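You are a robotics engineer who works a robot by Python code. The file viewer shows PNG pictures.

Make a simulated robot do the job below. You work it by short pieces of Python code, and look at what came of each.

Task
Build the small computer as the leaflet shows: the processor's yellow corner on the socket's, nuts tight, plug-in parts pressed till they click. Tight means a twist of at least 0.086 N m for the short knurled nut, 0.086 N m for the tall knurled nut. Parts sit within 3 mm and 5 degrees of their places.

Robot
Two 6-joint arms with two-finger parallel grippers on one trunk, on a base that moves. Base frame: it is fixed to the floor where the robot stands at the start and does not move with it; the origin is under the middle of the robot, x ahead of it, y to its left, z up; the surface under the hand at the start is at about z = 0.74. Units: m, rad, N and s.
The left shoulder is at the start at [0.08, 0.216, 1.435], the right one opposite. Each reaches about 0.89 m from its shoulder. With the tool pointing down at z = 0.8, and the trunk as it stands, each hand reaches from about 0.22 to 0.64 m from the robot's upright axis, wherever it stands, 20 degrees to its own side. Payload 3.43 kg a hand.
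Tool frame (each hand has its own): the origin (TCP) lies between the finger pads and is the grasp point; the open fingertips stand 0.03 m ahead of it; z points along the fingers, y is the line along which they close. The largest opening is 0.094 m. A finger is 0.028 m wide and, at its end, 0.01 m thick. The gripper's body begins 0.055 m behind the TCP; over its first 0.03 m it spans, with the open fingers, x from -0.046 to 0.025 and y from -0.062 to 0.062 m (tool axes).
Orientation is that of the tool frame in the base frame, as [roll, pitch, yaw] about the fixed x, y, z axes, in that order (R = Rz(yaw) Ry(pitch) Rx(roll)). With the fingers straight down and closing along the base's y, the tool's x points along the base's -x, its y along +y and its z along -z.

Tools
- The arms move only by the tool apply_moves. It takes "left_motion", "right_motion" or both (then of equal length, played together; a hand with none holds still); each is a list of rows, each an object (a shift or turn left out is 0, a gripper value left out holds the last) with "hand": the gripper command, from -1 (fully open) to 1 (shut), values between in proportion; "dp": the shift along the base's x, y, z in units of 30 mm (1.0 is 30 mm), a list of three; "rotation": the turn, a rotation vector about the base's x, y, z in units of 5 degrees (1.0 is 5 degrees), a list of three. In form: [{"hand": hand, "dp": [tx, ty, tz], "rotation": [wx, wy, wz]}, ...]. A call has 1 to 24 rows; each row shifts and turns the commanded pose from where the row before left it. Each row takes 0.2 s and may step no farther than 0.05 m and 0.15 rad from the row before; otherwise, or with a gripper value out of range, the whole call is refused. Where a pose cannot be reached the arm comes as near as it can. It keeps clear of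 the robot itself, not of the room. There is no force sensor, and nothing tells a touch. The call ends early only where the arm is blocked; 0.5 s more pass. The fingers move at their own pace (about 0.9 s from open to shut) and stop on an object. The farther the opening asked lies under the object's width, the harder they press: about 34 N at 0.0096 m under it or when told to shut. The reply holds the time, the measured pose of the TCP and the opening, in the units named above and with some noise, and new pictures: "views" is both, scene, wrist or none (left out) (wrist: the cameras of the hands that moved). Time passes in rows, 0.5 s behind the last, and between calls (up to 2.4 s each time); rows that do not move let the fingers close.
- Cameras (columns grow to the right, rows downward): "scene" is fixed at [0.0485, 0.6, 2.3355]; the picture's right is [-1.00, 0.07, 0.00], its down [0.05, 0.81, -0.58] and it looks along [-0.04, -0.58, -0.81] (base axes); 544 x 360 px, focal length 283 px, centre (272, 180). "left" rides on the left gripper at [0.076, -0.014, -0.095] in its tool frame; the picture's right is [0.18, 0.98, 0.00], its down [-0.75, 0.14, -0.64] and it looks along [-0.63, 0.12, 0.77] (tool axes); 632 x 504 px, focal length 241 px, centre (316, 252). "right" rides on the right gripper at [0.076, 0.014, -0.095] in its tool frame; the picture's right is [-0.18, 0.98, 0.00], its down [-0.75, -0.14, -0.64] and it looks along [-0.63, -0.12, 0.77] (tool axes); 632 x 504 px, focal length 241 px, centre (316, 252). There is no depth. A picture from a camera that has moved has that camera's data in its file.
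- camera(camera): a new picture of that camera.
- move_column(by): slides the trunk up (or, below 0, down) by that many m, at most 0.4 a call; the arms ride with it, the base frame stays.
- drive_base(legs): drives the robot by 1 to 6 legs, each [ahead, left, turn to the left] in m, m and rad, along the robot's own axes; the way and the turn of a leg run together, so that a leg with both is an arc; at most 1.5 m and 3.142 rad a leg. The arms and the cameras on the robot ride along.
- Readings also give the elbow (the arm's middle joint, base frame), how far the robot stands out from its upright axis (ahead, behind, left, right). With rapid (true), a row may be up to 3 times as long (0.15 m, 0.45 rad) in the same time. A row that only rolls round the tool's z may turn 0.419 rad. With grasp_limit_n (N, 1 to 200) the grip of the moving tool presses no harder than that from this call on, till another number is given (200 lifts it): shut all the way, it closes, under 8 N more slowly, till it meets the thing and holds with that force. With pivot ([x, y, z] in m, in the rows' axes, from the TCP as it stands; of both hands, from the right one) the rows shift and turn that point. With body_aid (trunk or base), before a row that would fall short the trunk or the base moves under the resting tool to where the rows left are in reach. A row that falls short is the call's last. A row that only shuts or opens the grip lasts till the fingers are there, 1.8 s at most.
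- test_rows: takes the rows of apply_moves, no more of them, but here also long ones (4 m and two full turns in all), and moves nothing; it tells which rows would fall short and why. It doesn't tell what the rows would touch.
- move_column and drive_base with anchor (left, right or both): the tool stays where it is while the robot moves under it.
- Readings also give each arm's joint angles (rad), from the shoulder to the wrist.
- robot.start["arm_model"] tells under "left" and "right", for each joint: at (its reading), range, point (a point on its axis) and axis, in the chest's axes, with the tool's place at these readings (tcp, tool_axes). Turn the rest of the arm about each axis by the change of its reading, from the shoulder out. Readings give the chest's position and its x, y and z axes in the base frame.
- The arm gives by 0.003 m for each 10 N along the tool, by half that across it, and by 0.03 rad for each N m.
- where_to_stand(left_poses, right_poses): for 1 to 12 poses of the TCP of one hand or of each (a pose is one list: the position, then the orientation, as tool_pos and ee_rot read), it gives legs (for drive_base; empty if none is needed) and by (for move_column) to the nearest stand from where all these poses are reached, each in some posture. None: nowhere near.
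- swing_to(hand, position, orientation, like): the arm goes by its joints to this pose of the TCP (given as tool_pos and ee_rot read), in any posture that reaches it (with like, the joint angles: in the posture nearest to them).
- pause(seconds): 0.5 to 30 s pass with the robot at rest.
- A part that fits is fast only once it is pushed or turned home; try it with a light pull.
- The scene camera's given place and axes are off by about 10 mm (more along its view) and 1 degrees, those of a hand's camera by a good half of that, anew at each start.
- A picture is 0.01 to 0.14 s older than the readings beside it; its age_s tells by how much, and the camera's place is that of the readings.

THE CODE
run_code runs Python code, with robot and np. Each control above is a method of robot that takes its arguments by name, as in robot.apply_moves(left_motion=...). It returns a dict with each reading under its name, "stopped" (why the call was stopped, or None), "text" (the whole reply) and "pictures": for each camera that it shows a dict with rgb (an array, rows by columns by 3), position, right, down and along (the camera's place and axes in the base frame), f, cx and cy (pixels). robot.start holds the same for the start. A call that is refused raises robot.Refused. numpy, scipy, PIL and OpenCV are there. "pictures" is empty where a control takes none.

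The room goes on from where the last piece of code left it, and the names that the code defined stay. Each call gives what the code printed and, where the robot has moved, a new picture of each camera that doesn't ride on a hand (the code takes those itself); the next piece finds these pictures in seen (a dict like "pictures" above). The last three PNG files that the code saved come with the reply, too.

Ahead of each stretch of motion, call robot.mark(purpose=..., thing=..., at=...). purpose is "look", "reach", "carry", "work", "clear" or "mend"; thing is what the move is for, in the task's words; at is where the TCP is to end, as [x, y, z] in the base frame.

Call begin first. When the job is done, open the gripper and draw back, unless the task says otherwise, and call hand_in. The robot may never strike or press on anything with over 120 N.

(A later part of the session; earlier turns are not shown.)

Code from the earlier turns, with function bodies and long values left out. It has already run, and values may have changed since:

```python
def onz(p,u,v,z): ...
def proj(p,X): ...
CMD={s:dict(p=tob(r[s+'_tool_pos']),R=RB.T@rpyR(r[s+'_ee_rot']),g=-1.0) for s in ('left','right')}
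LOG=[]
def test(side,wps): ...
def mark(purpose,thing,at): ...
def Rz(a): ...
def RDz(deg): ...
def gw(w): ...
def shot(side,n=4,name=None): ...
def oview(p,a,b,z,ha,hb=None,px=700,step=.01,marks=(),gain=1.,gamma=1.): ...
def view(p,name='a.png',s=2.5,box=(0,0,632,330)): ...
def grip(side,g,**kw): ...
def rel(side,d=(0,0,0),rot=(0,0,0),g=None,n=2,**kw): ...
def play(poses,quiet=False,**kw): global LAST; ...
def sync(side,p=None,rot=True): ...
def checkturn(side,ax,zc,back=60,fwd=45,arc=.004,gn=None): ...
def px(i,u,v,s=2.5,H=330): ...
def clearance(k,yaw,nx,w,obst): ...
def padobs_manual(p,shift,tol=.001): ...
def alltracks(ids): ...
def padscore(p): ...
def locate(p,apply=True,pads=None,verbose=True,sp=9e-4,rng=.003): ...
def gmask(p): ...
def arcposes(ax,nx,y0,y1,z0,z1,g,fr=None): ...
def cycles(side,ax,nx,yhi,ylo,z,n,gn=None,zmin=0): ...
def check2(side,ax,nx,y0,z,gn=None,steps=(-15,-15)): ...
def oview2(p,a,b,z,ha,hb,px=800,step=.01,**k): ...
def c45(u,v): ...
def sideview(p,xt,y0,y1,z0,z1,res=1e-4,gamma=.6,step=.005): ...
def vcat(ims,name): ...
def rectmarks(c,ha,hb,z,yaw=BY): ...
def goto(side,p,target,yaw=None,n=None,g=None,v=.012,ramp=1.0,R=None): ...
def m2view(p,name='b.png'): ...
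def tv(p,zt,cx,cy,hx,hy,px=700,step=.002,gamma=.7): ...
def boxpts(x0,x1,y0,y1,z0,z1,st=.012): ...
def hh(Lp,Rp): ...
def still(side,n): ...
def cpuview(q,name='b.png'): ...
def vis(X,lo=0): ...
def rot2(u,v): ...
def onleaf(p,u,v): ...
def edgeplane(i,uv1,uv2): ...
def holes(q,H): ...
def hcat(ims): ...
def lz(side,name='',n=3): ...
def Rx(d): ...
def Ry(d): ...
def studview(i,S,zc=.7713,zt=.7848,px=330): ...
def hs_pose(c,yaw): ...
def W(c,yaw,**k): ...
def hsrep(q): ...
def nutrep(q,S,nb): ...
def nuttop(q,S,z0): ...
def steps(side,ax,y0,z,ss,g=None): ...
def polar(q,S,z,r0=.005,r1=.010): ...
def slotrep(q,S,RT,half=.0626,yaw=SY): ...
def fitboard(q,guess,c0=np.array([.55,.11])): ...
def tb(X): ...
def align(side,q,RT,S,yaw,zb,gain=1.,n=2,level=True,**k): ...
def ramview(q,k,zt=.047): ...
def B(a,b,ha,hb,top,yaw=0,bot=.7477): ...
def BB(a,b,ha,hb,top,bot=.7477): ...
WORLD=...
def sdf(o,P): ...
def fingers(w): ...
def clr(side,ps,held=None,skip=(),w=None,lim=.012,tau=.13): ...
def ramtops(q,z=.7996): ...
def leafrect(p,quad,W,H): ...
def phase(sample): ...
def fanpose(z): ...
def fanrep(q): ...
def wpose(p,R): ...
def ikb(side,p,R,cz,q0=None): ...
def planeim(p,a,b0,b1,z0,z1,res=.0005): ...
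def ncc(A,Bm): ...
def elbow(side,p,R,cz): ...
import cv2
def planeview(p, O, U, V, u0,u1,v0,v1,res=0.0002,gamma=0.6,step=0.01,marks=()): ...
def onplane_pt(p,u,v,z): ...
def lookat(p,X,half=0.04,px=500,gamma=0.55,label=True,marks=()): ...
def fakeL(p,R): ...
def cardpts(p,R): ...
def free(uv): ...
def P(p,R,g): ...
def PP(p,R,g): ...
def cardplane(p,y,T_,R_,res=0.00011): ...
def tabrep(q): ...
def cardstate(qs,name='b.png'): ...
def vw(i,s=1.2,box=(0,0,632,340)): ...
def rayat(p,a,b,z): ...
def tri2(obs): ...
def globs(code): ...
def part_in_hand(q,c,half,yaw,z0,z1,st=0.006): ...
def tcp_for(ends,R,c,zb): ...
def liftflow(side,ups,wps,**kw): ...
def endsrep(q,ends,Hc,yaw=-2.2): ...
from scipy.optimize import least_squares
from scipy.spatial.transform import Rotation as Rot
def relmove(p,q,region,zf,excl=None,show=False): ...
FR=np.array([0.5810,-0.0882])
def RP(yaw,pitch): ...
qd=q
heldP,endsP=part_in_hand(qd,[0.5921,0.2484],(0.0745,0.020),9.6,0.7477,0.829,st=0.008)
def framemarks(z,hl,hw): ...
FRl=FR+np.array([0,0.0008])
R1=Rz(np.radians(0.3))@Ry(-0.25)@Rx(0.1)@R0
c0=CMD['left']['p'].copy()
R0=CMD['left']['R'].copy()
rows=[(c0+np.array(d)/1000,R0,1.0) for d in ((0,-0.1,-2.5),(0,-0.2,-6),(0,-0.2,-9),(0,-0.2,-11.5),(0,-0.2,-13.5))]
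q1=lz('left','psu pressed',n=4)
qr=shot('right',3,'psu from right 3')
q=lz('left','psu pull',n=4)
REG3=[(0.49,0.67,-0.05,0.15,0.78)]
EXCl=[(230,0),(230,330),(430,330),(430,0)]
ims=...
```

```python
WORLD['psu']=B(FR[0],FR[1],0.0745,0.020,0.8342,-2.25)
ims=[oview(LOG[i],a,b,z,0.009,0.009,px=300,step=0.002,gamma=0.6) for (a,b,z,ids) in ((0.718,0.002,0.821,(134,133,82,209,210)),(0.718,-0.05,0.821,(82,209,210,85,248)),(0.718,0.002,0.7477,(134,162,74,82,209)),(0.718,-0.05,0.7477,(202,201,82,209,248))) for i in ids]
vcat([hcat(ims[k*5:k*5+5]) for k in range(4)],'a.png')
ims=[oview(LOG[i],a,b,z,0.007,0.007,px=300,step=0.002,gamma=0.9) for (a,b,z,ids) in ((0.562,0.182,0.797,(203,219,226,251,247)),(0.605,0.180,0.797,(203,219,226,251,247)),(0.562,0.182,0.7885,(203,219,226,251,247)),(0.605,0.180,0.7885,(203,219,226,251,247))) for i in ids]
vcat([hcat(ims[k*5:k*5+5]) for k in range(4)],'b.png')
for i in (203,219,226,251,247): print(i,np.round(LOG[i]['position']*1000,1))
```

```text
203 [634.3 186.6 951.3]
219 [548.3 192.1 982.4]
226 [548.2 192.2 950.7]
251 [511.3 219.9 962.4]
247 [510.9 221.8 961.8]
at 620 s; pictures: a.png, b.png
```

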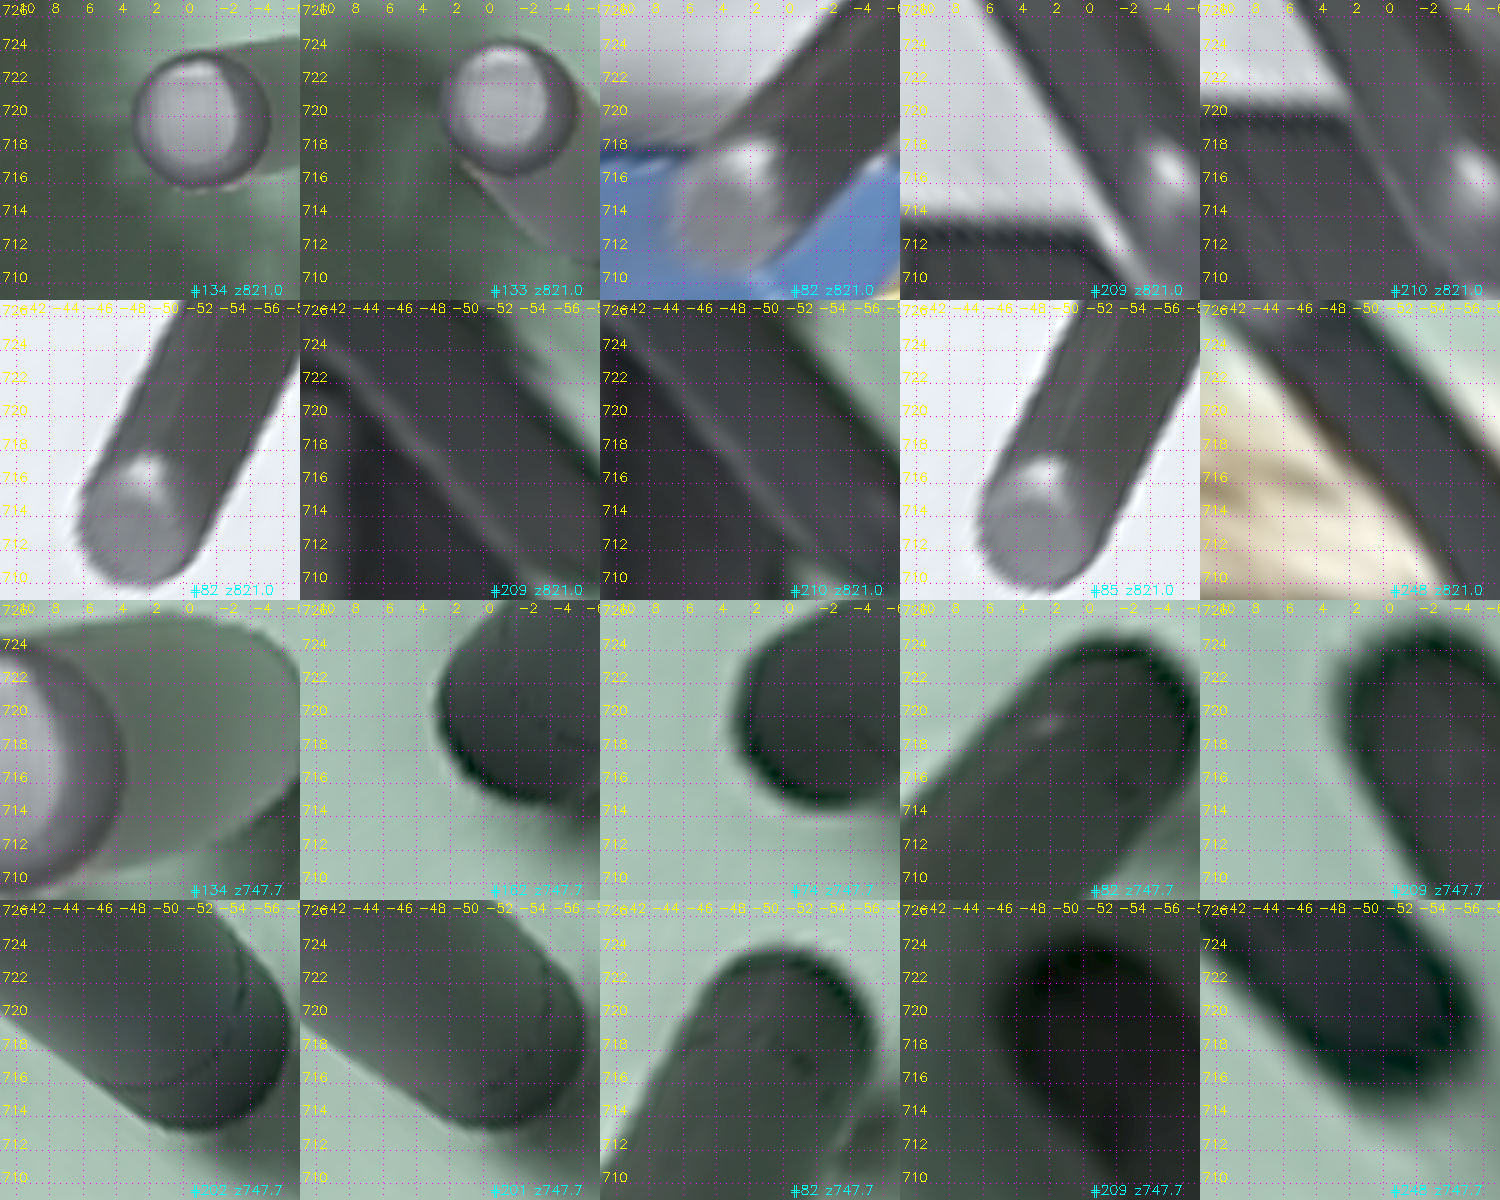

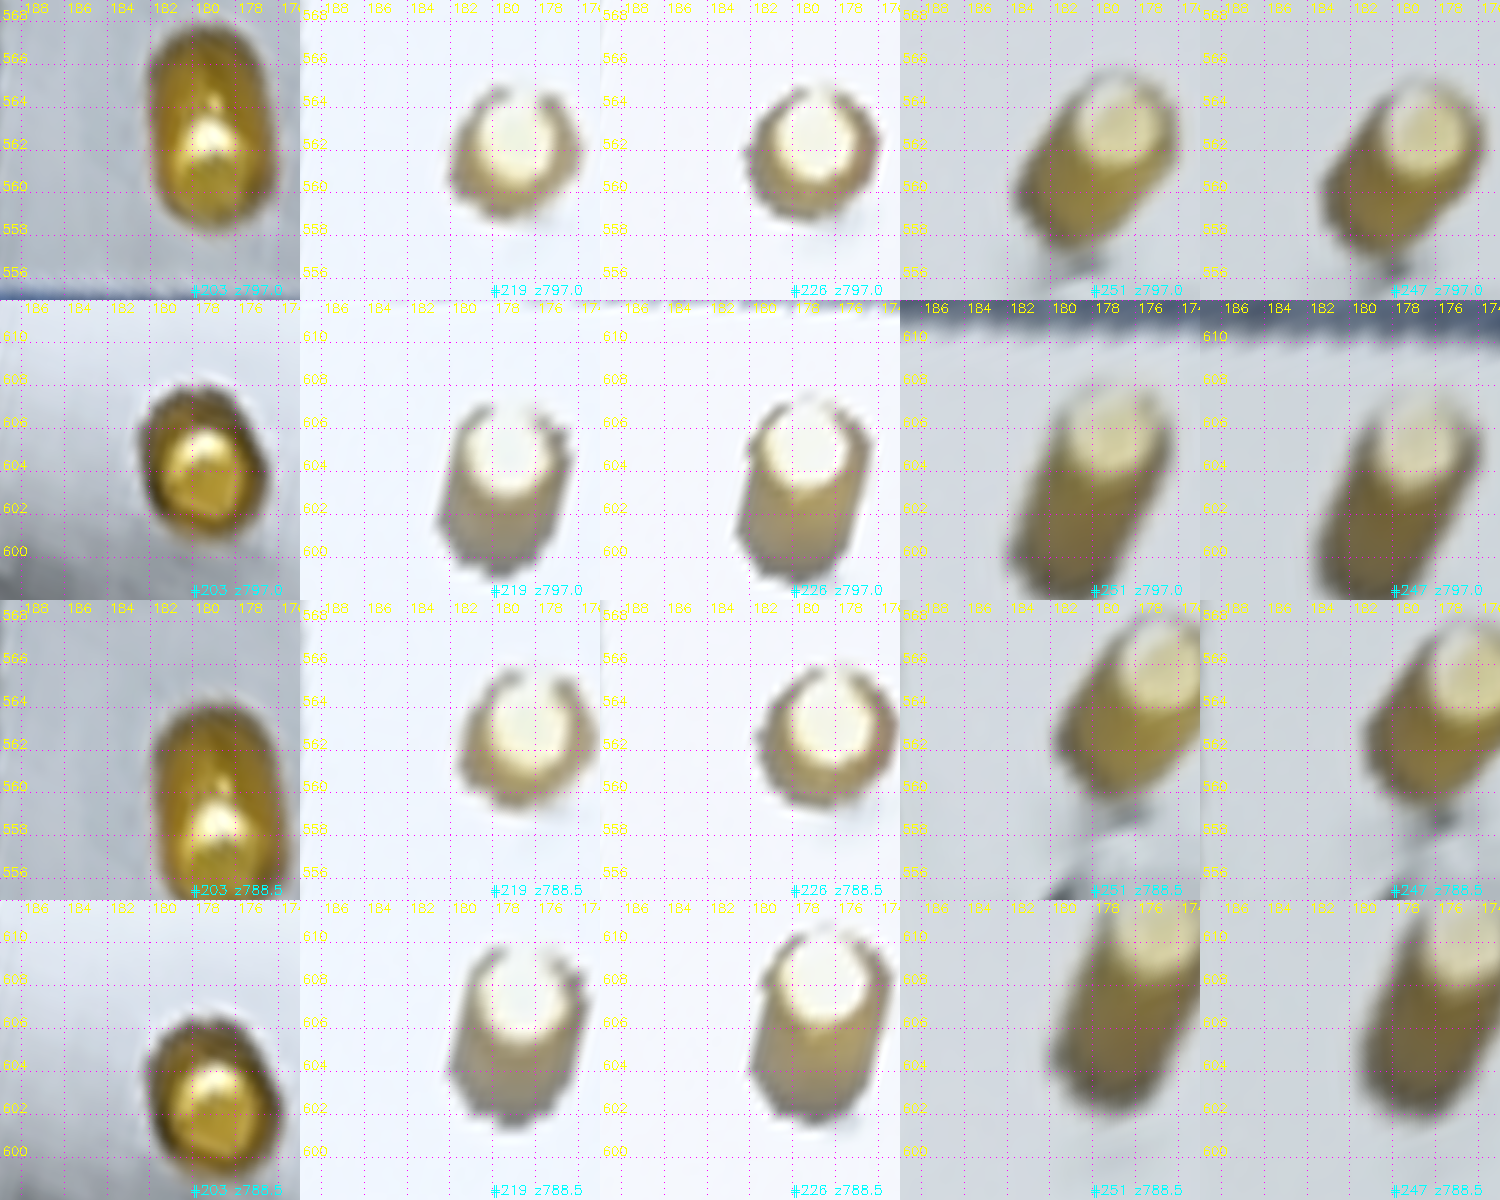

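```python
def tile(i,a0,b0,z,x,y,span): return rayat(LOG[i],a0+(150-y)*span/300,b0+(150-x)*span/300,z)
print('pin1',tri2([tile(i,562,182,797,x,y,14) for i,x,y in ((203,213,170),(219,216,140),(226,216,140),(251,218,125),(247,225,130))]))
print('pin2',tri2([tile(i,605,180,797,x,y,14) for i,x,y in ((203,208,178),(219,210,152),(226,207,147),(251,213,135),(247,217,140))]))
print('pin1 base',tri2([tile(i,562,182,788.5,x,y,14) for i,x,y in ((203,217,167),(219,222,147),(226,221,145),(251,220,140),(247,228,143))]))
print('pin2 base',tri2([tile(i,605,180,788.5,x,y,14) for i,x,y in ((203,208,180),(219,213,165),(226,215,165),(251,213,150),(247,222,158))]))
print('ant1 top',tri2([tile(i,718,2,821,x,y,18) for i,x,y in ((134,196,120),(133,203,100),(82,125,215),(209,290,210))]))
for cz in (1.375,1.385,1.395):
    print(cz,[round(ikb('left',np.array(p),RDz(y),cz)[1]*1000,1) for p,y in (([0.72,-0.0015,0.82],-90),([0.719,-0.0515,0.82],-180),([0.562,0.179,0.905],-182),([0.604,0.178,0.92],-182),([0.66,0.15,0.92],-182))], np.round(ikb('left',np.array([0.719,-0.0515,0.82]),RDz(-180),cz)[0],2), np.round(ikb('left',np.array([0.562,0.179,0.905]),RDz(-182),cz)[0],2))
print(robot.start['arm_model']['left'].keys() if isinstance(robot.start['arm_model']['left'],dict) else type(robot.start['arm_model']['left']))
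```

```text
pin1 (array([562.2655, 179.1937, 799.4346]), [0.04, 0.1, 0.07, 0.27, 0.11])
pin2 (array([604.209 , 177.5197, 799.3881]), [0.09, 0.13, 0.07, 0.2, 0.1])
pin1 base (array([561.9849, 178.8733, 790.0732]), [0.1, 0.13, 0.12, 0.23, 0.17])
pin2 base (array([603.8631, 177.246 , 790.1336]), [0.15, 0.07, 0.18, 0.33, 0.22])
ant1 top (array([720.2539,  -1.9965, 826.8078]), [0.33, 0.11, 0.61, 0.94])
1.375 [np.float64(0.0), np.float64(0.0), np.float64(75.4), np.float64(74.4), np.float64(87.3)] [-0.6   0.72  0.    0.65  0.   -1.36 -2.57] [-0.09 -0.05  0.    2.04  0.04 -1.99  3.  ]
1.385 [np.float64(0.0), np.float64(0.0), np.float64(75.1), np.float64(74.1), np.float64(87.2)] [-0.6   0.74  0.    0.57  0.   -1.31 -2.57] [-0.09 -0.06  0.    2.01  0.04 -1.95  3.  ]
1.395 [np.float64(0.0), np.float64(0.0), np.float64(74.8), np.float64(73.9), np.float64(87.0)] [-0.6   0.78  0.    0.46  0.   -1.24 -2.57] [-0.09 -0.06  0.    1.99  0.05 -1.92  3.  ]
dict_keys(['at', 'range', 'point', 'axis', 'slides', 'tcp', 'tool_axes'])
at 620 s; pictures: none, as the robot has not moved
```

```python
PIN1=np.array([0.5622,0.1791]); PIN2=np.array([0.6041,0.1774])
WORLD['ant1']=B(0.7202,-0.0018,0.0055,0.0055,0.8268); WORLD['ant2']=B(0.7192,-0.0516,0.0055,0.0055,0.8268)
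WORLD['apin1']=B(PIN1[0],PIN1[1],0.003,0.003,0.7994); WORLD['apin2']=B(PIN2[0],PIN2[1],0.003,0.003,0.7994)
mark('clear','power supply',[0.578,-0.089,0.90])
rel('left',(0,0.4,-1.0),n=1,quiet=True)
grip('left',gw(0.0475))
RA=RDz(-90)
wL=[dict(p=np.array([0.585,-0.087,0.906]),R=RP(-5,5.5)),dict(p=np.array([0.665,-0.04,0.905]),R=RP(-52,2),g=gw(0.032)),dict(p=np.array([0.7202,-0.003,0.874]),R=RA,g=gw(0.02))]
pL=liftflow('left',[5,16,32,48],wL,v=0.04,w=0.14)
clr('left',pL,lim=0.02); print(len(pL),hh(pL,still('right',len(pL))).min())
print(test('left',[dict(p=p_,R=R_) for p_,R_,g_ in pL]))
```

```text
left t 621.3 cmd [ 0.5772 -0.0889  0.8476] is-cmd mm [0.  0.9 1.3] rot err deg [-0.22 -0.01 -0.22] w 0.0475 q [-0.859, 0.316, 0.0, 1.306, -0.077, -1.543, 0.792] chest z 1.4066
clearance: {('drive2', 'finger'): (np.float64(5.2), 1), ('psu', 'finger'): (np.float64(2.8), 1), ('ant1', 'finger'): (np.float64(17.1), 17)} rows 17
17 100.0
every row is in reach
None
at 621 s; pictures: scene
```

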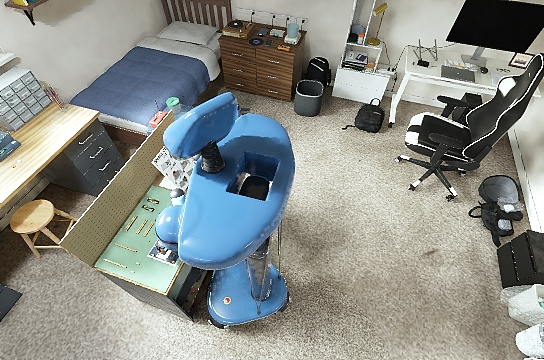

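```python
mark('reach','antenna',[0.7202,-0.0018,0.838])
play({'left':pL})
q=lz('left','over antenna 1',n=4)
view(q,'a.png',s=2.2,box=(0,0,632,330))
vcat([hcat([oview(q,a,b,z,0.012,0.012,px=370,step=0.002,gamma=0.6) for a,b,z in ((0.7202,-0.0018,0.8268),(0.7202,-0.0018,0.7477),(0.7192,-0.0516,0.8268),(0.7192,-0.0516,0.7477))])],'b.png')
qr=shot('right',3,'right rest 2'); view(qr,'c.png',s=3.5,box=(440,0,632,260))
```

```text
left t 625.0 cmd [ 0.7203 -0.003   0.874 ] is-cmd mm [0.9 0.9 1.7] rot err deg [-0.3   0.24 -0.27] w 0.0204 q [-0.522, 0.583, 0.0, 0.967, 0.007, -1.55, -1.084] chest z 1.4066
shot 259 left over antenna 1
locate: too few pads 3 [ 0.001  -0.0001  0.    ]
   located [721.16  -1.74 875.54] cmd [720.3  -3.  874. ] dz 1.6 tilt [-0.005  -0.0048] yaw -90.23 w 0.0204
shot 260 right right rest 2
at 625 s; pictures: scene, a.png, b.png, c.png
```

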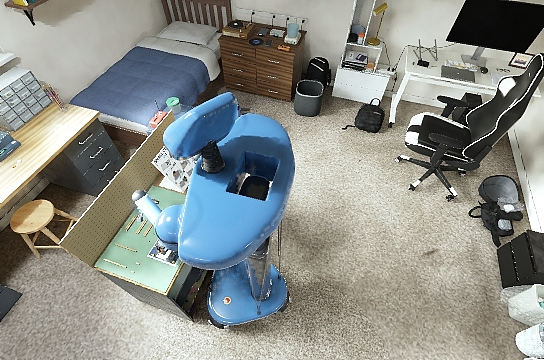

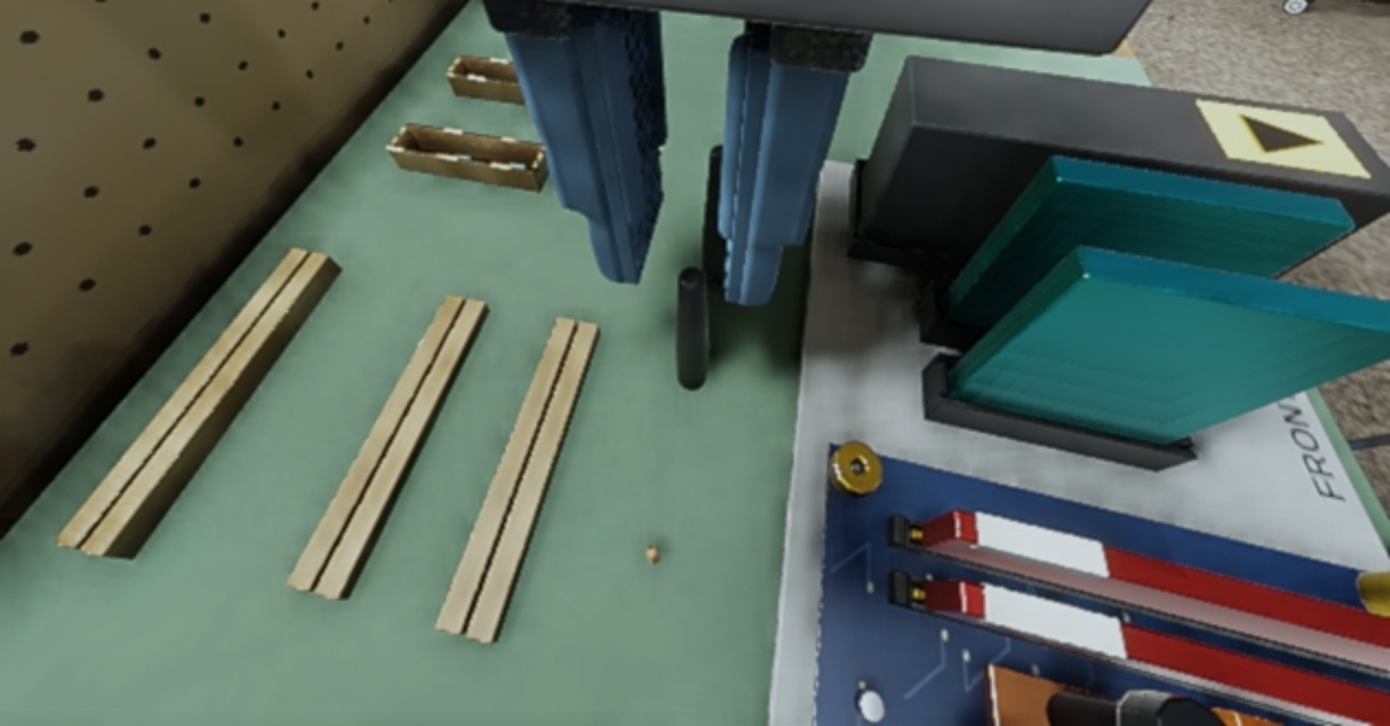

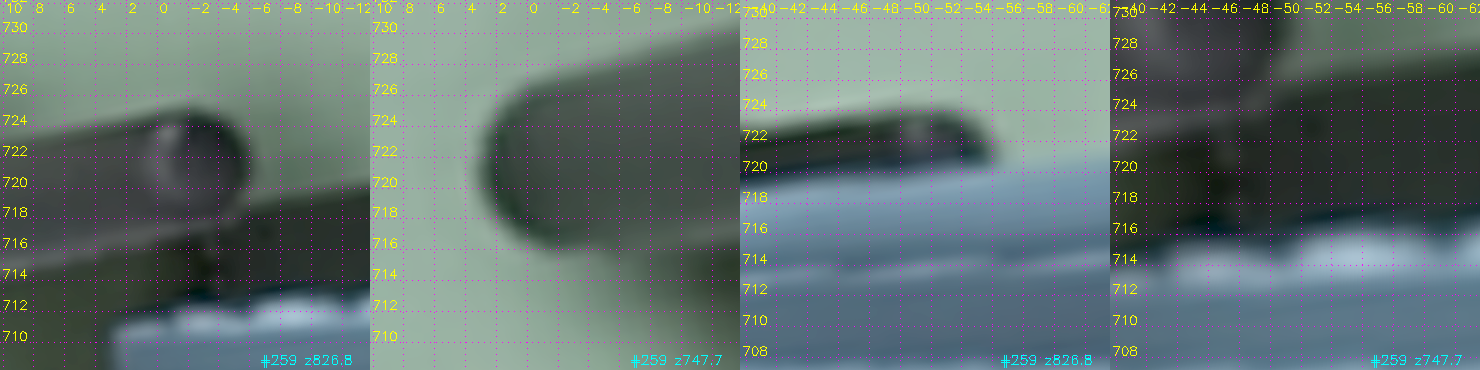

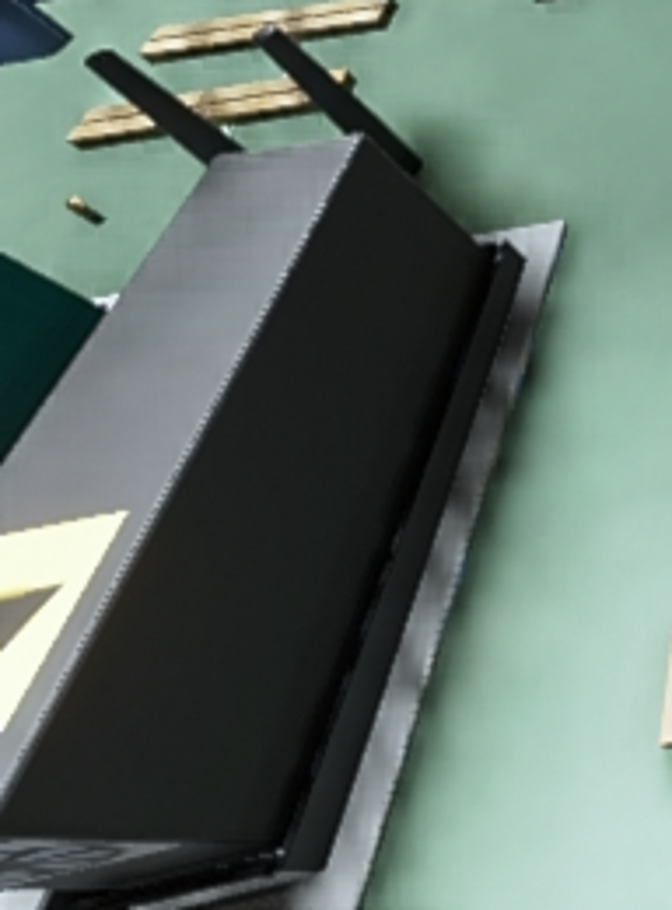

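```python
goto('left',q,np.array([0.7212,-0.0022,0.8380]),R=RA,n=5)
q=lz('left','antenna 1 pre-grip',n=4); qp=q
ztop=q['T'][2]-0.8268; zbot=q['T'][2]-0.7477; print(ztop,zbot)
vcat([hcat([tv(q,z,0.0,0.0,0.012,0.014,px=600,step=0.002,gamma=0.55) for z in (ztop,zbot)])],'b.png')
```

```text
left t 626.3 cmd [ 0.7204 -0.0033  0.8365] is-cmd mm [-0.6  1.8  1.3] rot err deg [ 0.15  0.28 -0.35] w 0.0204 q [-0.527, 0.616, 0.0, 0.787, -0.007, -1.407, -1.075] chest z 1.4066
shot 261 left antenna 1 pre-grip
   located [719.89  -1.27 838.14] cmd [720.4  -3.3 836.5] dz 1.7 tilt [0.0001 0.0071] yaw -90.08 w 0.0204
0.011344545569310527 0.09044454556931047
at 626 s; pictures: scene, b.png
```

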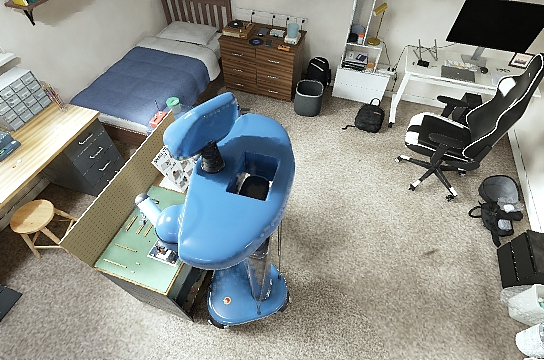

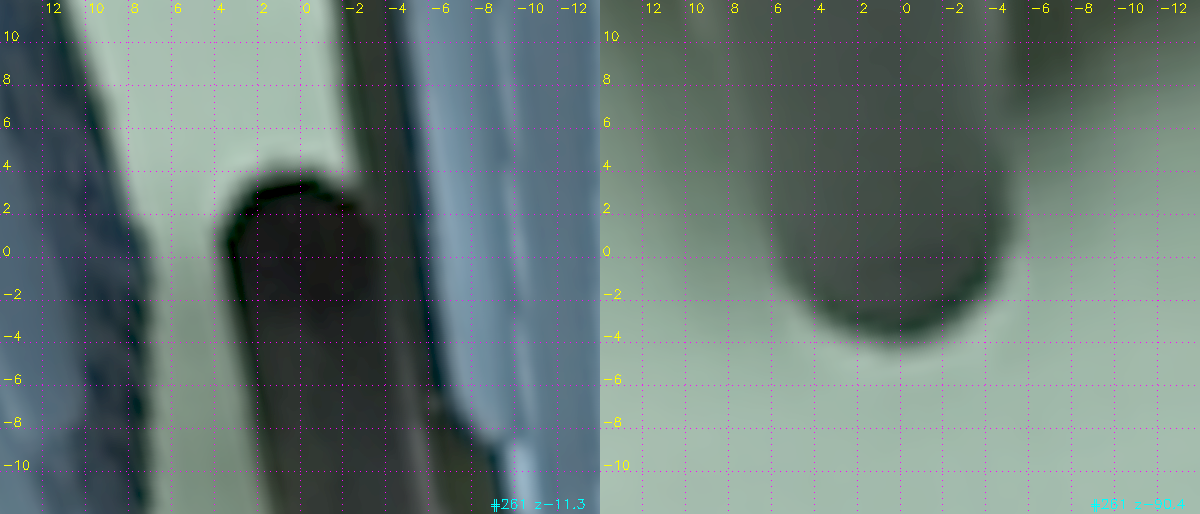

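```python
grip('left',1.0)
q=lz('left','antenna 1 gripped',n=4); qd=q
ztop=q['T'][2]-0.8268; zbot=q['T'][2]-0.7477; print(ztop,zbot)
vcat([hcat([tv(q,z,0.0,0.0,0.012,0.014,px=600,step=0.002,gamma=0.55) for z in (ztop,zbot)])],'b.png')
```

```text
left t 627.1 cmd [ 0.7204 -0.0033  0.8365] is-cmd mm [-0.1  1.5  1.5] rot err deg [ 0.12  0.23 -0.41] w 0.0077 q [-0.527, 0.618, 0.0, 0.785, -0.007, -1.405, -1.077] chest z 1.4066
shot 262 left antenna 1 gripped
   located [719.88  -1.24 838.22] cmd [720.4  -3.3 836.5] dz 1.7 tilt [0.0007 0.0068] yaw -90.12 w 0.0077
0.01142211140969085 0.0905221114096908
at 627 s; pictures: scene, b.png
```

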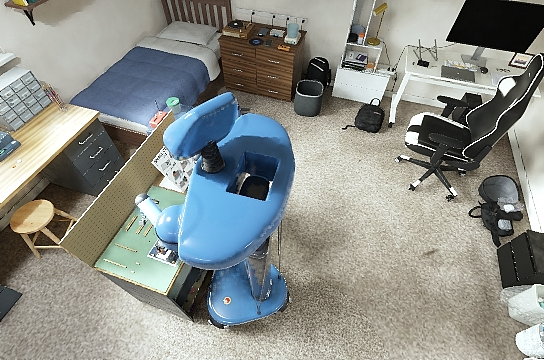

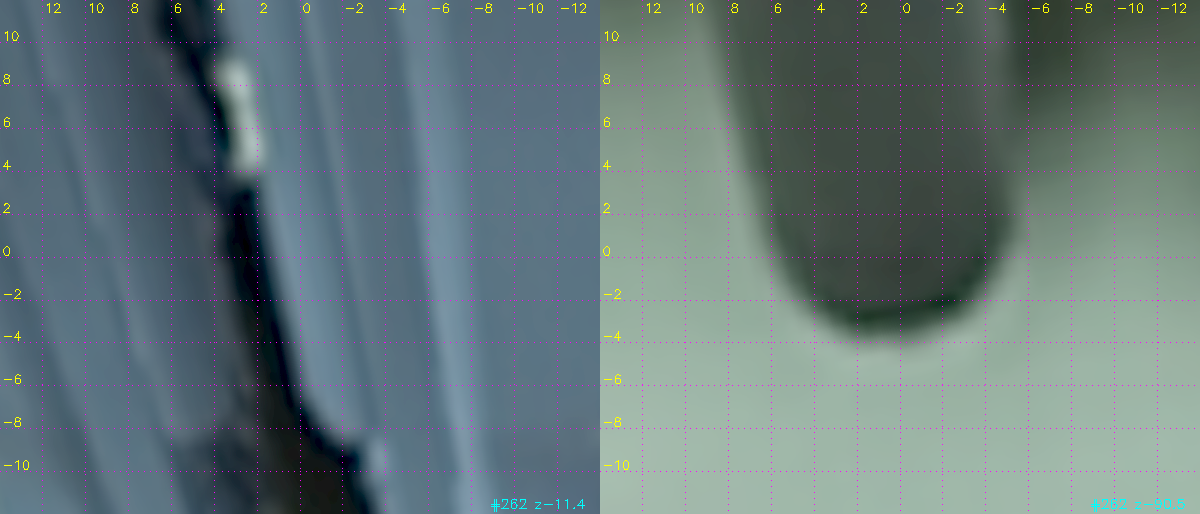

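```python
WORLD.pop('ant1',None)
heldA=boxpts(-0.005,0.005,-0.005,0.005,0.0114,0.0905,st=0.005)
RAp=RDz(-91.5)
p0=CMD['left']['p'].copy()
wL=[dict(p=p0+[0,0.004,0.04],R=CMD['left']['R']),dict(p=np.array([0.70,0.10,0.918]),R=RAp),dict(p=np.array([0.635,0.178,0.927]),R=RAp),dict(p=np.array([0.575,0.178,0.922]),R=RAp),dict(p=np.array([0.5622,0.1778,0.901]),R=RAp)]
pL=liftflow('left',[3,10,21],wL,v=0.035)
clr('left',pL,held=heldA,lim=0.025)
print(test('left',[dict(p=p_,R=R_) for p_,R_,g_ in pL]))
mark('carry','antenna',[0.5622,0.1791,0.881])
play({'left':pL})
q=lz('left','antenna 1 over pin',n=5)
view(q,'a.png',s=2.2,box=(0,0,632,330))
zp=q['T'][2]-0.7994
vcat([hcat([tv(q,z,0.0,0.0,0.012,0.014,px=500,step=0.002,gamma=0.7) for z in (0.0905,zp,zp+0.0094)])],'b.png')
print(np.round((np.r_[PIN1,0.7994]-q['T'])@q['Rt']*1000,2))
```

```text
clearance: {('fan', 'held'): (np.float64(17.3), 10), ('sink', 'held'): (np.float64(24.1), 10), ('nutA', 'held'): (np.float64(14.2), 11), ('apin1', 'held'): (np.float64(11.1), 14), ('gpu', 'held'): (np.float64(15.4), 14), ('port', 'held'): (np.float64(22.0), 14), ('gpu', 'finger'): (np.float64(23.4), 14)} rows 14
every row is in reach
None
left t 630.3 cmd [0.5623 0.1779 0.901 ] is-cmd mm [-0.1  0.3  1.1] rot err deg [ 0.14  0.32 -0.29] w 0.0077 q [-0.271, -0.047, 0.0, 1.936, 0.0, -1.894, -1.361] chest z 1.4066
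shot 263 left antenna 1 over pin
locate: too few pads 2
   located [562.09 178.56 901.74] cmd [562.3 177.9 901. ] dz 0.8 tilt [-0.0057  0.0025] yaw -91.74 w 0.0077
[  0.31   0.69 102.34]
at 630 s; pictures: scene, a.png, b.png
```

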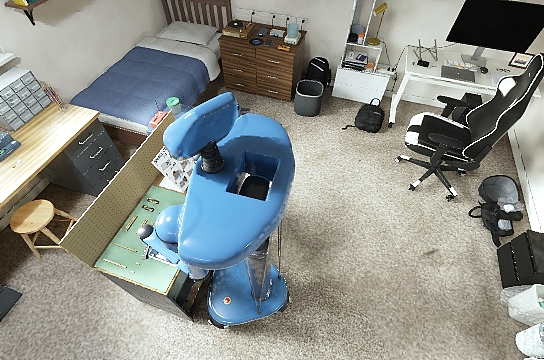

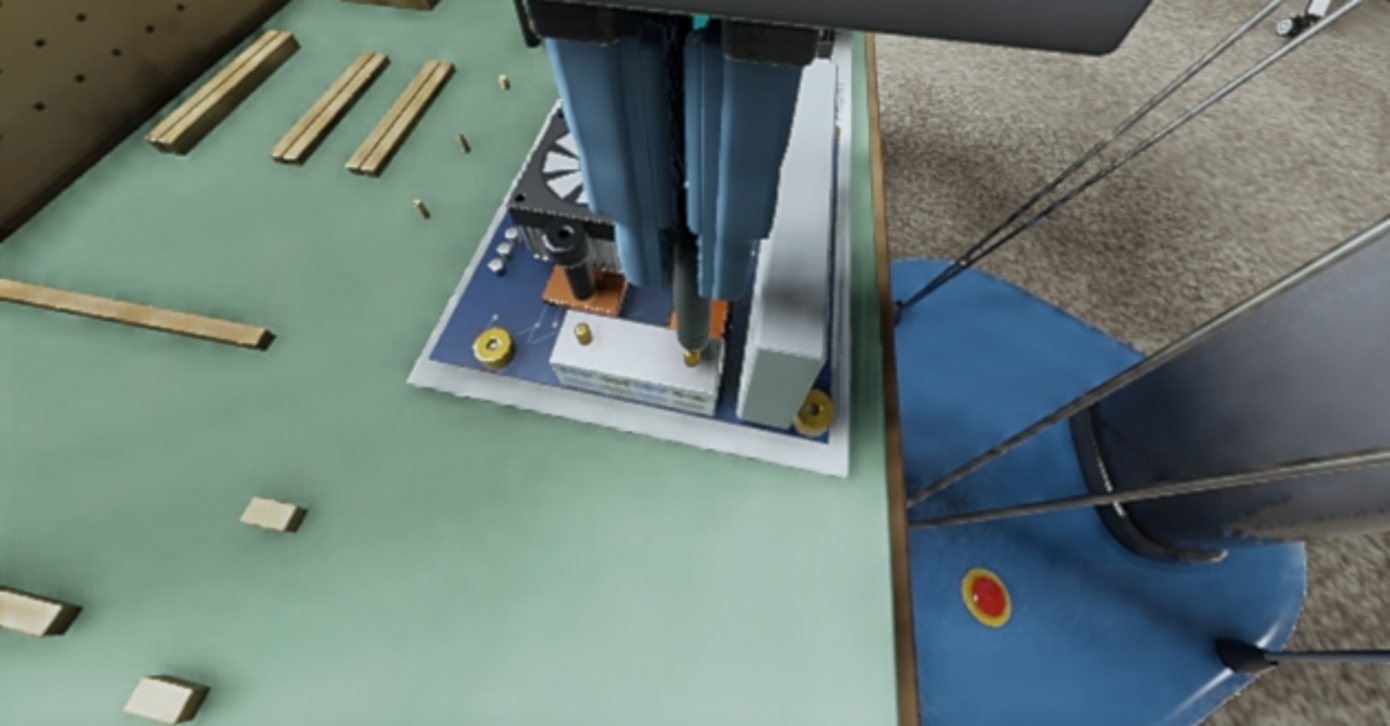

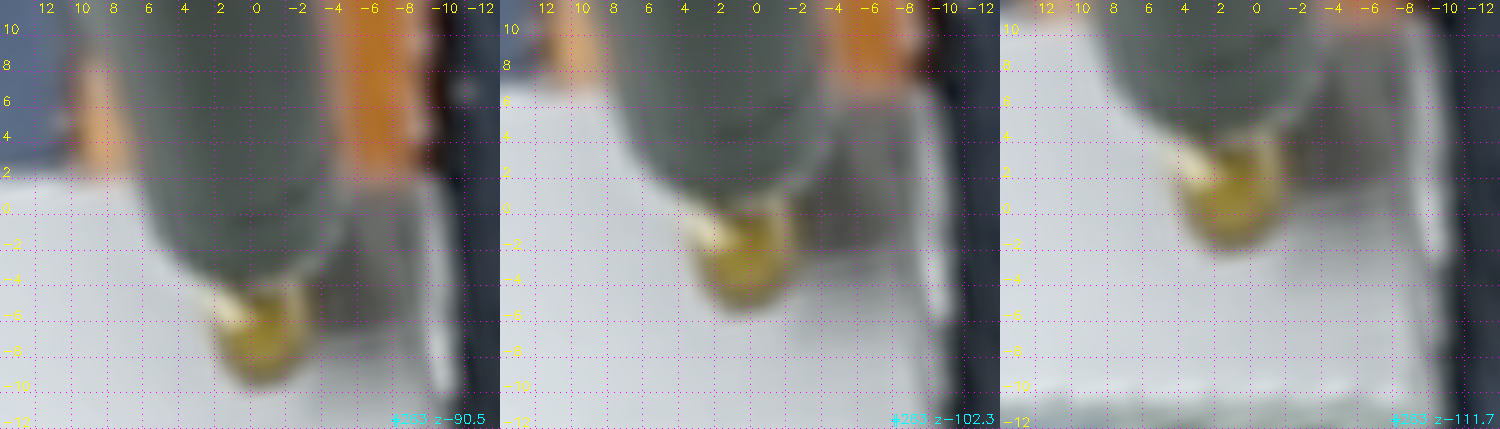

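```python
q0=q
rel('left',(0.3,0.2,-10.0),rot=(0.35,0,0),n=3)
q=lz('left','antenna 1 at tip',n=5)
def antview(q,PIN,name='b.png'):
    zb=q['T'][2]-0.790
    p2=PIN2 if PIN is PIN1 else PIN1
    vcat([hcat([tv(q,z,0.0,0.0,0.012,0.014,px=500,step=0.002,gamma=0.7) for z in (0.0905,zb)]+[oview(q,p2[0],p2[1],0.7994,0.0085,0.0085,px=428,step=0.002,gamma=0.8,marks=[np.r_[p2,0.7994]])])],name)
    print('pin top in tool',np.round((np.r_[PIN,0.7994]-q['T'])@q['Rt']*1000,2))
antview(q,PIN1)
REGa=[(0.575,0.68,0.14,0.20,0.775),(0.50,0.55,0.17,0.20,0.77)]
relmove(q0,q,REGa,0.775)
```

```text
left t 631.2 cmd [0.5625 0.178  0.8911] is-cmd mm [-0.2  1.7  1. ] rot err deg [-0.3   0.26 -0.23] w 0.0077 q [-0.267, -0.052, 0.0, 1.908, 0.0, -1.861, -1.363] chest z 1.4067
shot 264 left antenna 1 at tip
locate: too few pads 2
   located [562.31 180.24 891.84] cmd [562.5 178.  891.1] dz 0.8 tilt [-0.0049  0.0015] yaw -91.69 w 0.0077
pin top in tool [-1.26  0.38 92.43]
moved mm [ -2.85  -1.16 -11.07] deg [ 0.78 -1.2   0.45] n 62 med res 0.22
at 631 s; pictures: scene, b.png
```

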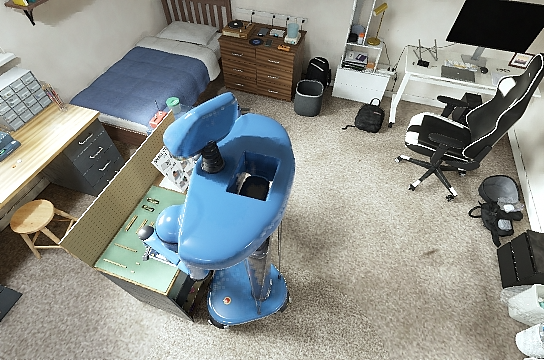

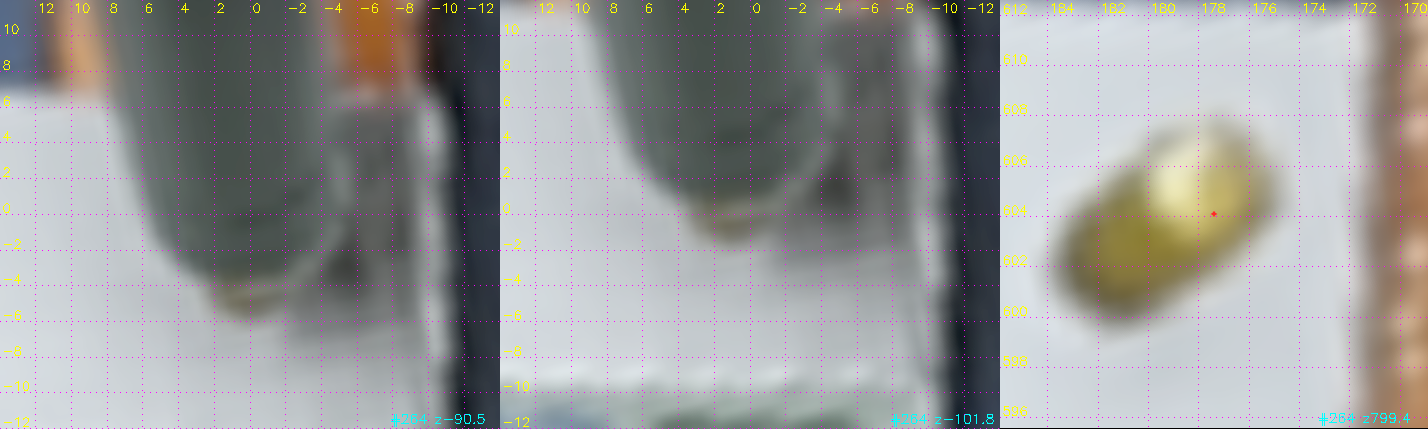

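```python
mark('work','antenna',[0.5628,0.1802,0.8805])
q0=q
c0=CMD['left']['p'].copy(); R0=CMD['left']['R'].copy()
play({'left':[(c0+np.array(d)/1000,R0,1.0) for d in ((0.5,0,-1.5),(0.6,0,-4),(0.6,0,-6.5))]})
q=lz('left','antenna 1 on 1',n=5)
antview(q,PIN1)
```

```text
left t 632.1 cmd [0.5632 0.178  0.8845] is-cmd mm [0.1 2.4 0.8] rot err deg [-0.3   0.26 -0.23] w 0.0077 q [-0.265, -0.052, 0.0, 1.887, 0.0, -1.84, -1.365] chest z 1.4067
shot 265 left antenna 1 on 1
locate: too few pads 1
   located [563.02 180.07 885.19] cmd [563.2 178.  884.5] dz 0.7 tilt [-0.0051  0.0019] yaw -91.71 w 0.0077
pin top in tool [-1.15 -0.35 85.8 ]
at 632 s; pictures: scene, b.png
```

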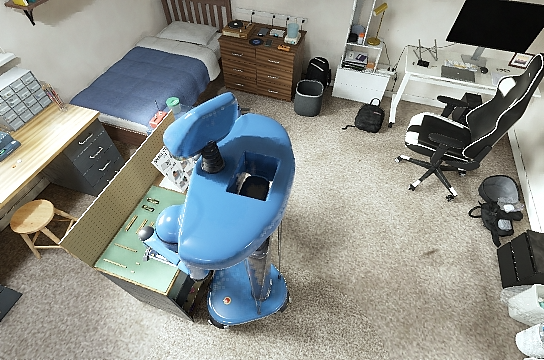

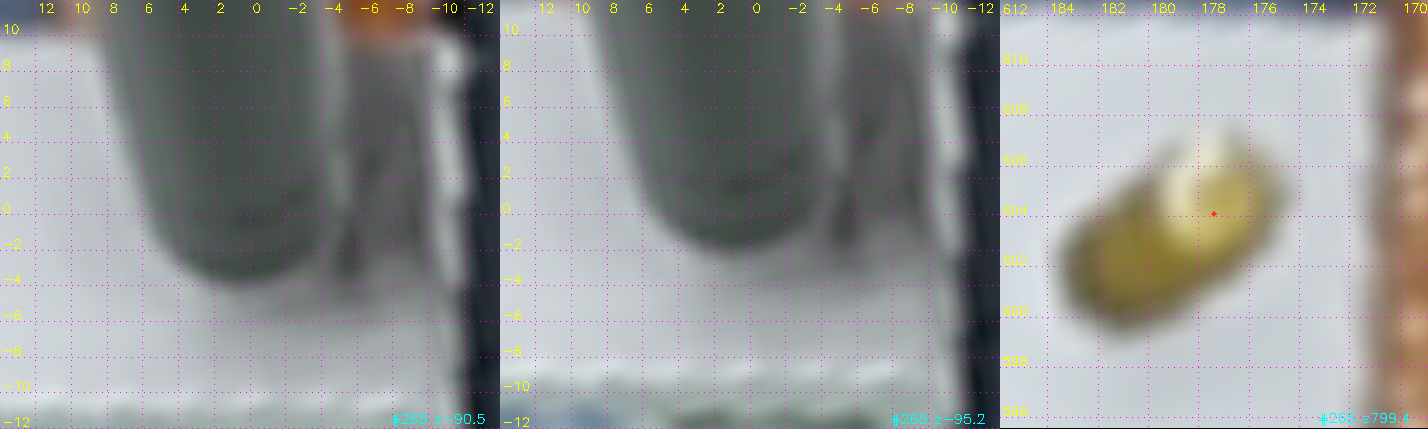

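```python
q0=q
rel('left',(0,0,-5.0),n=3)
q=lz('left','antenna 1 on 2',n=5)
antview(q,PIN1)
```

```text
left t 633.1 cmd [0.5632 0.178  0.8794] is-cmd mm [-0.3  1.8  1.9] rot err deg [-0.08  0.43 -0.26] w 0.0077 q [-0.269, -0.052, 0.0, 1.874, -0.003, -1.831, -1.363] chest z 1.4067
shot 266 left antenna 1 on 2
locate: too few pads 1
   located [563.22 180.03 881.12] cmd [563.2 178.  879.4] dz 1.7 tilt [-0.0074  0.0051] yaw -91.72 w 0.0077
pin top in tool [-1.36 -0.37 81.72]
at 633 s; pictures: scene, b.png
```

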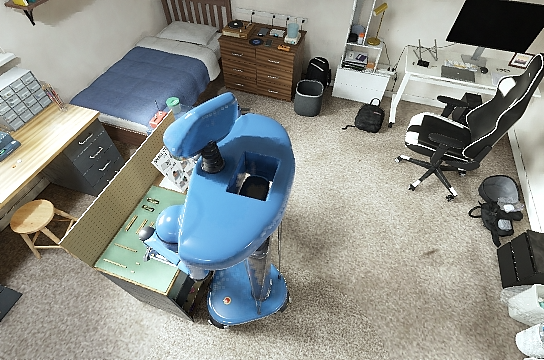

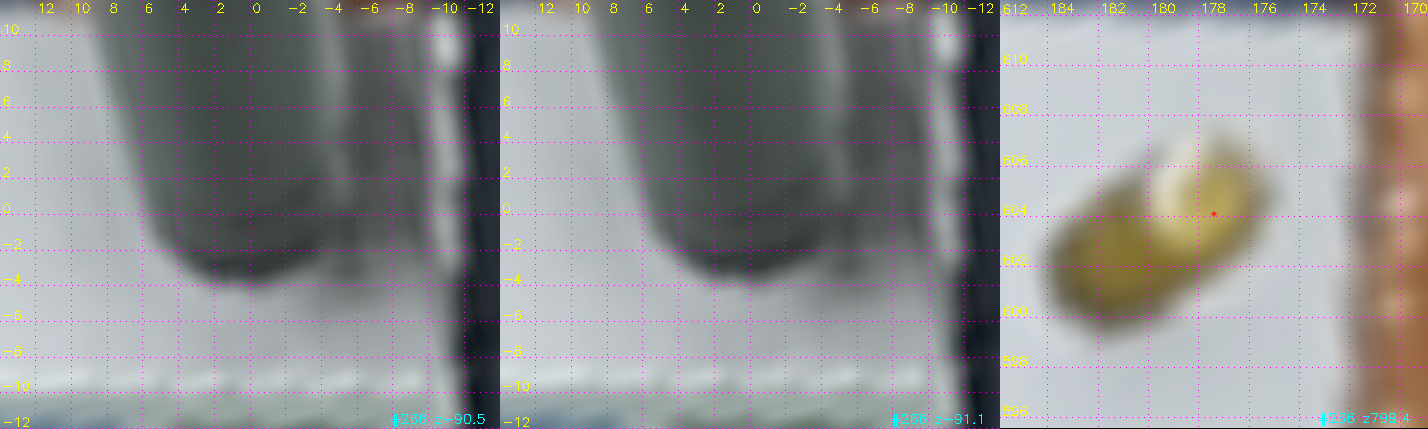

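```python
q0=q
rel('left',(0,0,-4.0),n=3)
q=lz('left','antenna 1 on 3',n=5)
antview(q,PIN1)
REGb=[(0.575,0.68,0.14,0.20,0.775),(0.50,0.55,0.17,0.20,0.77),(0.66,0.92,0.02,0.35,0.7477)]
def relz(p,q,PIN):
    """camera motion from features with heights from the obstacle model"""
    g=lambda s: cv2.GaussianBlur(cv2.cvtColor(np.clip(np.asarray(s['rgb']),0,255).astype(np.uint8),cv2.COLOR_RGB2GRAY),(0,0),0.7)
    A,Bm=g(p),g(q); m=np.zeros(A.shape,np.uint8); m[:300,235:]=255; m[185:,255:395]=0
    f=cv2.goodFeaturesToTrack(A,250,0.02,4,mask=m)
    f2,st,er=cv2.calcOpticalFlowPyrLK(A,Bm,f,None,winSize=(11,11),maxLevel=2,criteria=(3,50,0.001))
    f=f[st[:,0]==1,0]; f2=f2[st[:,0]==1,0]
    X=np.array([onz(p,u,v,0.752) for u,v in f]); X2=np.array([onz(p,u,v,0.775) for u,v in f])
    on=(X2[:,0]<0.675)&(X2[:,1]<0.198); X[on]=X2[on]
    ok=(X[:,0]>0.49)&(X[:,0]<0.93)&(X[:,1]<0.36)&(X[:,1]>-0.1); X=X[ok]; f2=f2[ok]
    def resid(x):
        R=Rot.from_rotvec(x[3:]*0.01).as_matrix(); d=dict(p)
        d['position']=p['T']+x[:3]*0.001+R@(p['position']-p['T'])
        for k in('right','down','along'): d[k]=R@p[k]
        return (proj(d,X)-f2).ravel()
    s=least_squares(resid,np.zeros(6),loss='soft_l1',f_scale=0.1)
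    print('moved mm',np.round(s.x[:3],2),'deg',np.round(np.degrees(s.x[3:]*0.01),2),'n',len(X),'med res %.2f'%np.median(np.abs(s.fun)))
    return s.x
relz(LOG[265],q0,PIN1); relz(q0,q,PIN1)
```

```text
left t 633.8 cmd [0.5632 0.178  0.8755] is-cmd mm [-2.   1.7  5. ] rot err deg [-0.12  0.25 -0.24] w 0.0077 q [-0.269, -0.054, 0.0, 1.871, -0.003, -1.824, -1.363] chest z 1.4071
shot 267 left antenna 1 on 3
locate: too few pads 3
   located [561.45 180.16 880.41] cmd [563.2 178.  875.5] dz 4.9 tilt [-0.0048  0.0044] yaw -91.70 w 0.0077
pin top in tool [-1.38  1.18 81.  ]
moved mm [ 0.17 -0.62 -3.73] deg [ 0.24  0.15 -0.02] n 139 med res 0.22
moved mm [-0.38  0.08 -1.22] deg [ 0.05 -0.15 -0.02] n 101 med res 0.14
at 634 s; pictures: scene, b.png
```

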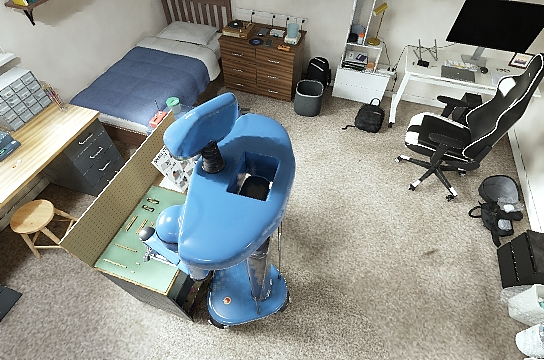

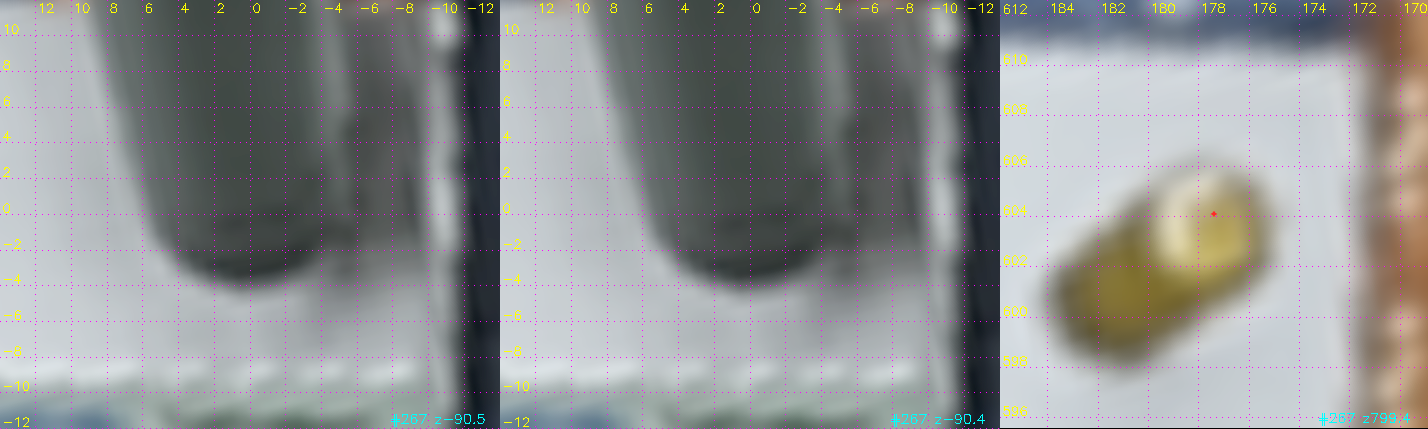

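```python
q0=q
rel('left',(0.3,0,-3.0),n=3)
q=lz('left','antenna 1 on 4',n=5)
antview(q,PIN1); relz(q0,q,PIN1)
```

```text
left t 634.5 cmd [0.5635 0.1781 0.8725] is-cmd mm [-0.9  1.5  7.9] rot err deg [ 0.22  0.24 -0.16] w 0.0077 q [-0.272, -0.051, 0.0, 1.868, -0.009, -1.824, -1.36] chest z 1.4067
shot 268 left antenna 1 on 4
locate: too few pads 1
   located [562.6  179.88 880.11] cmd [563.5 178.1 872.5] dz 7.6 tilt [-0.0044  0.0103] yaw -91.63 w 0.0077
pin top in tool [-1.61  0.   80.7 ]
moved mm [ 0.05 -0.39 -0.  ] deg [ 0.2  -0.07  0.02] n 142 med res 0.10
at 635 s; pictures: scene, b.png
```

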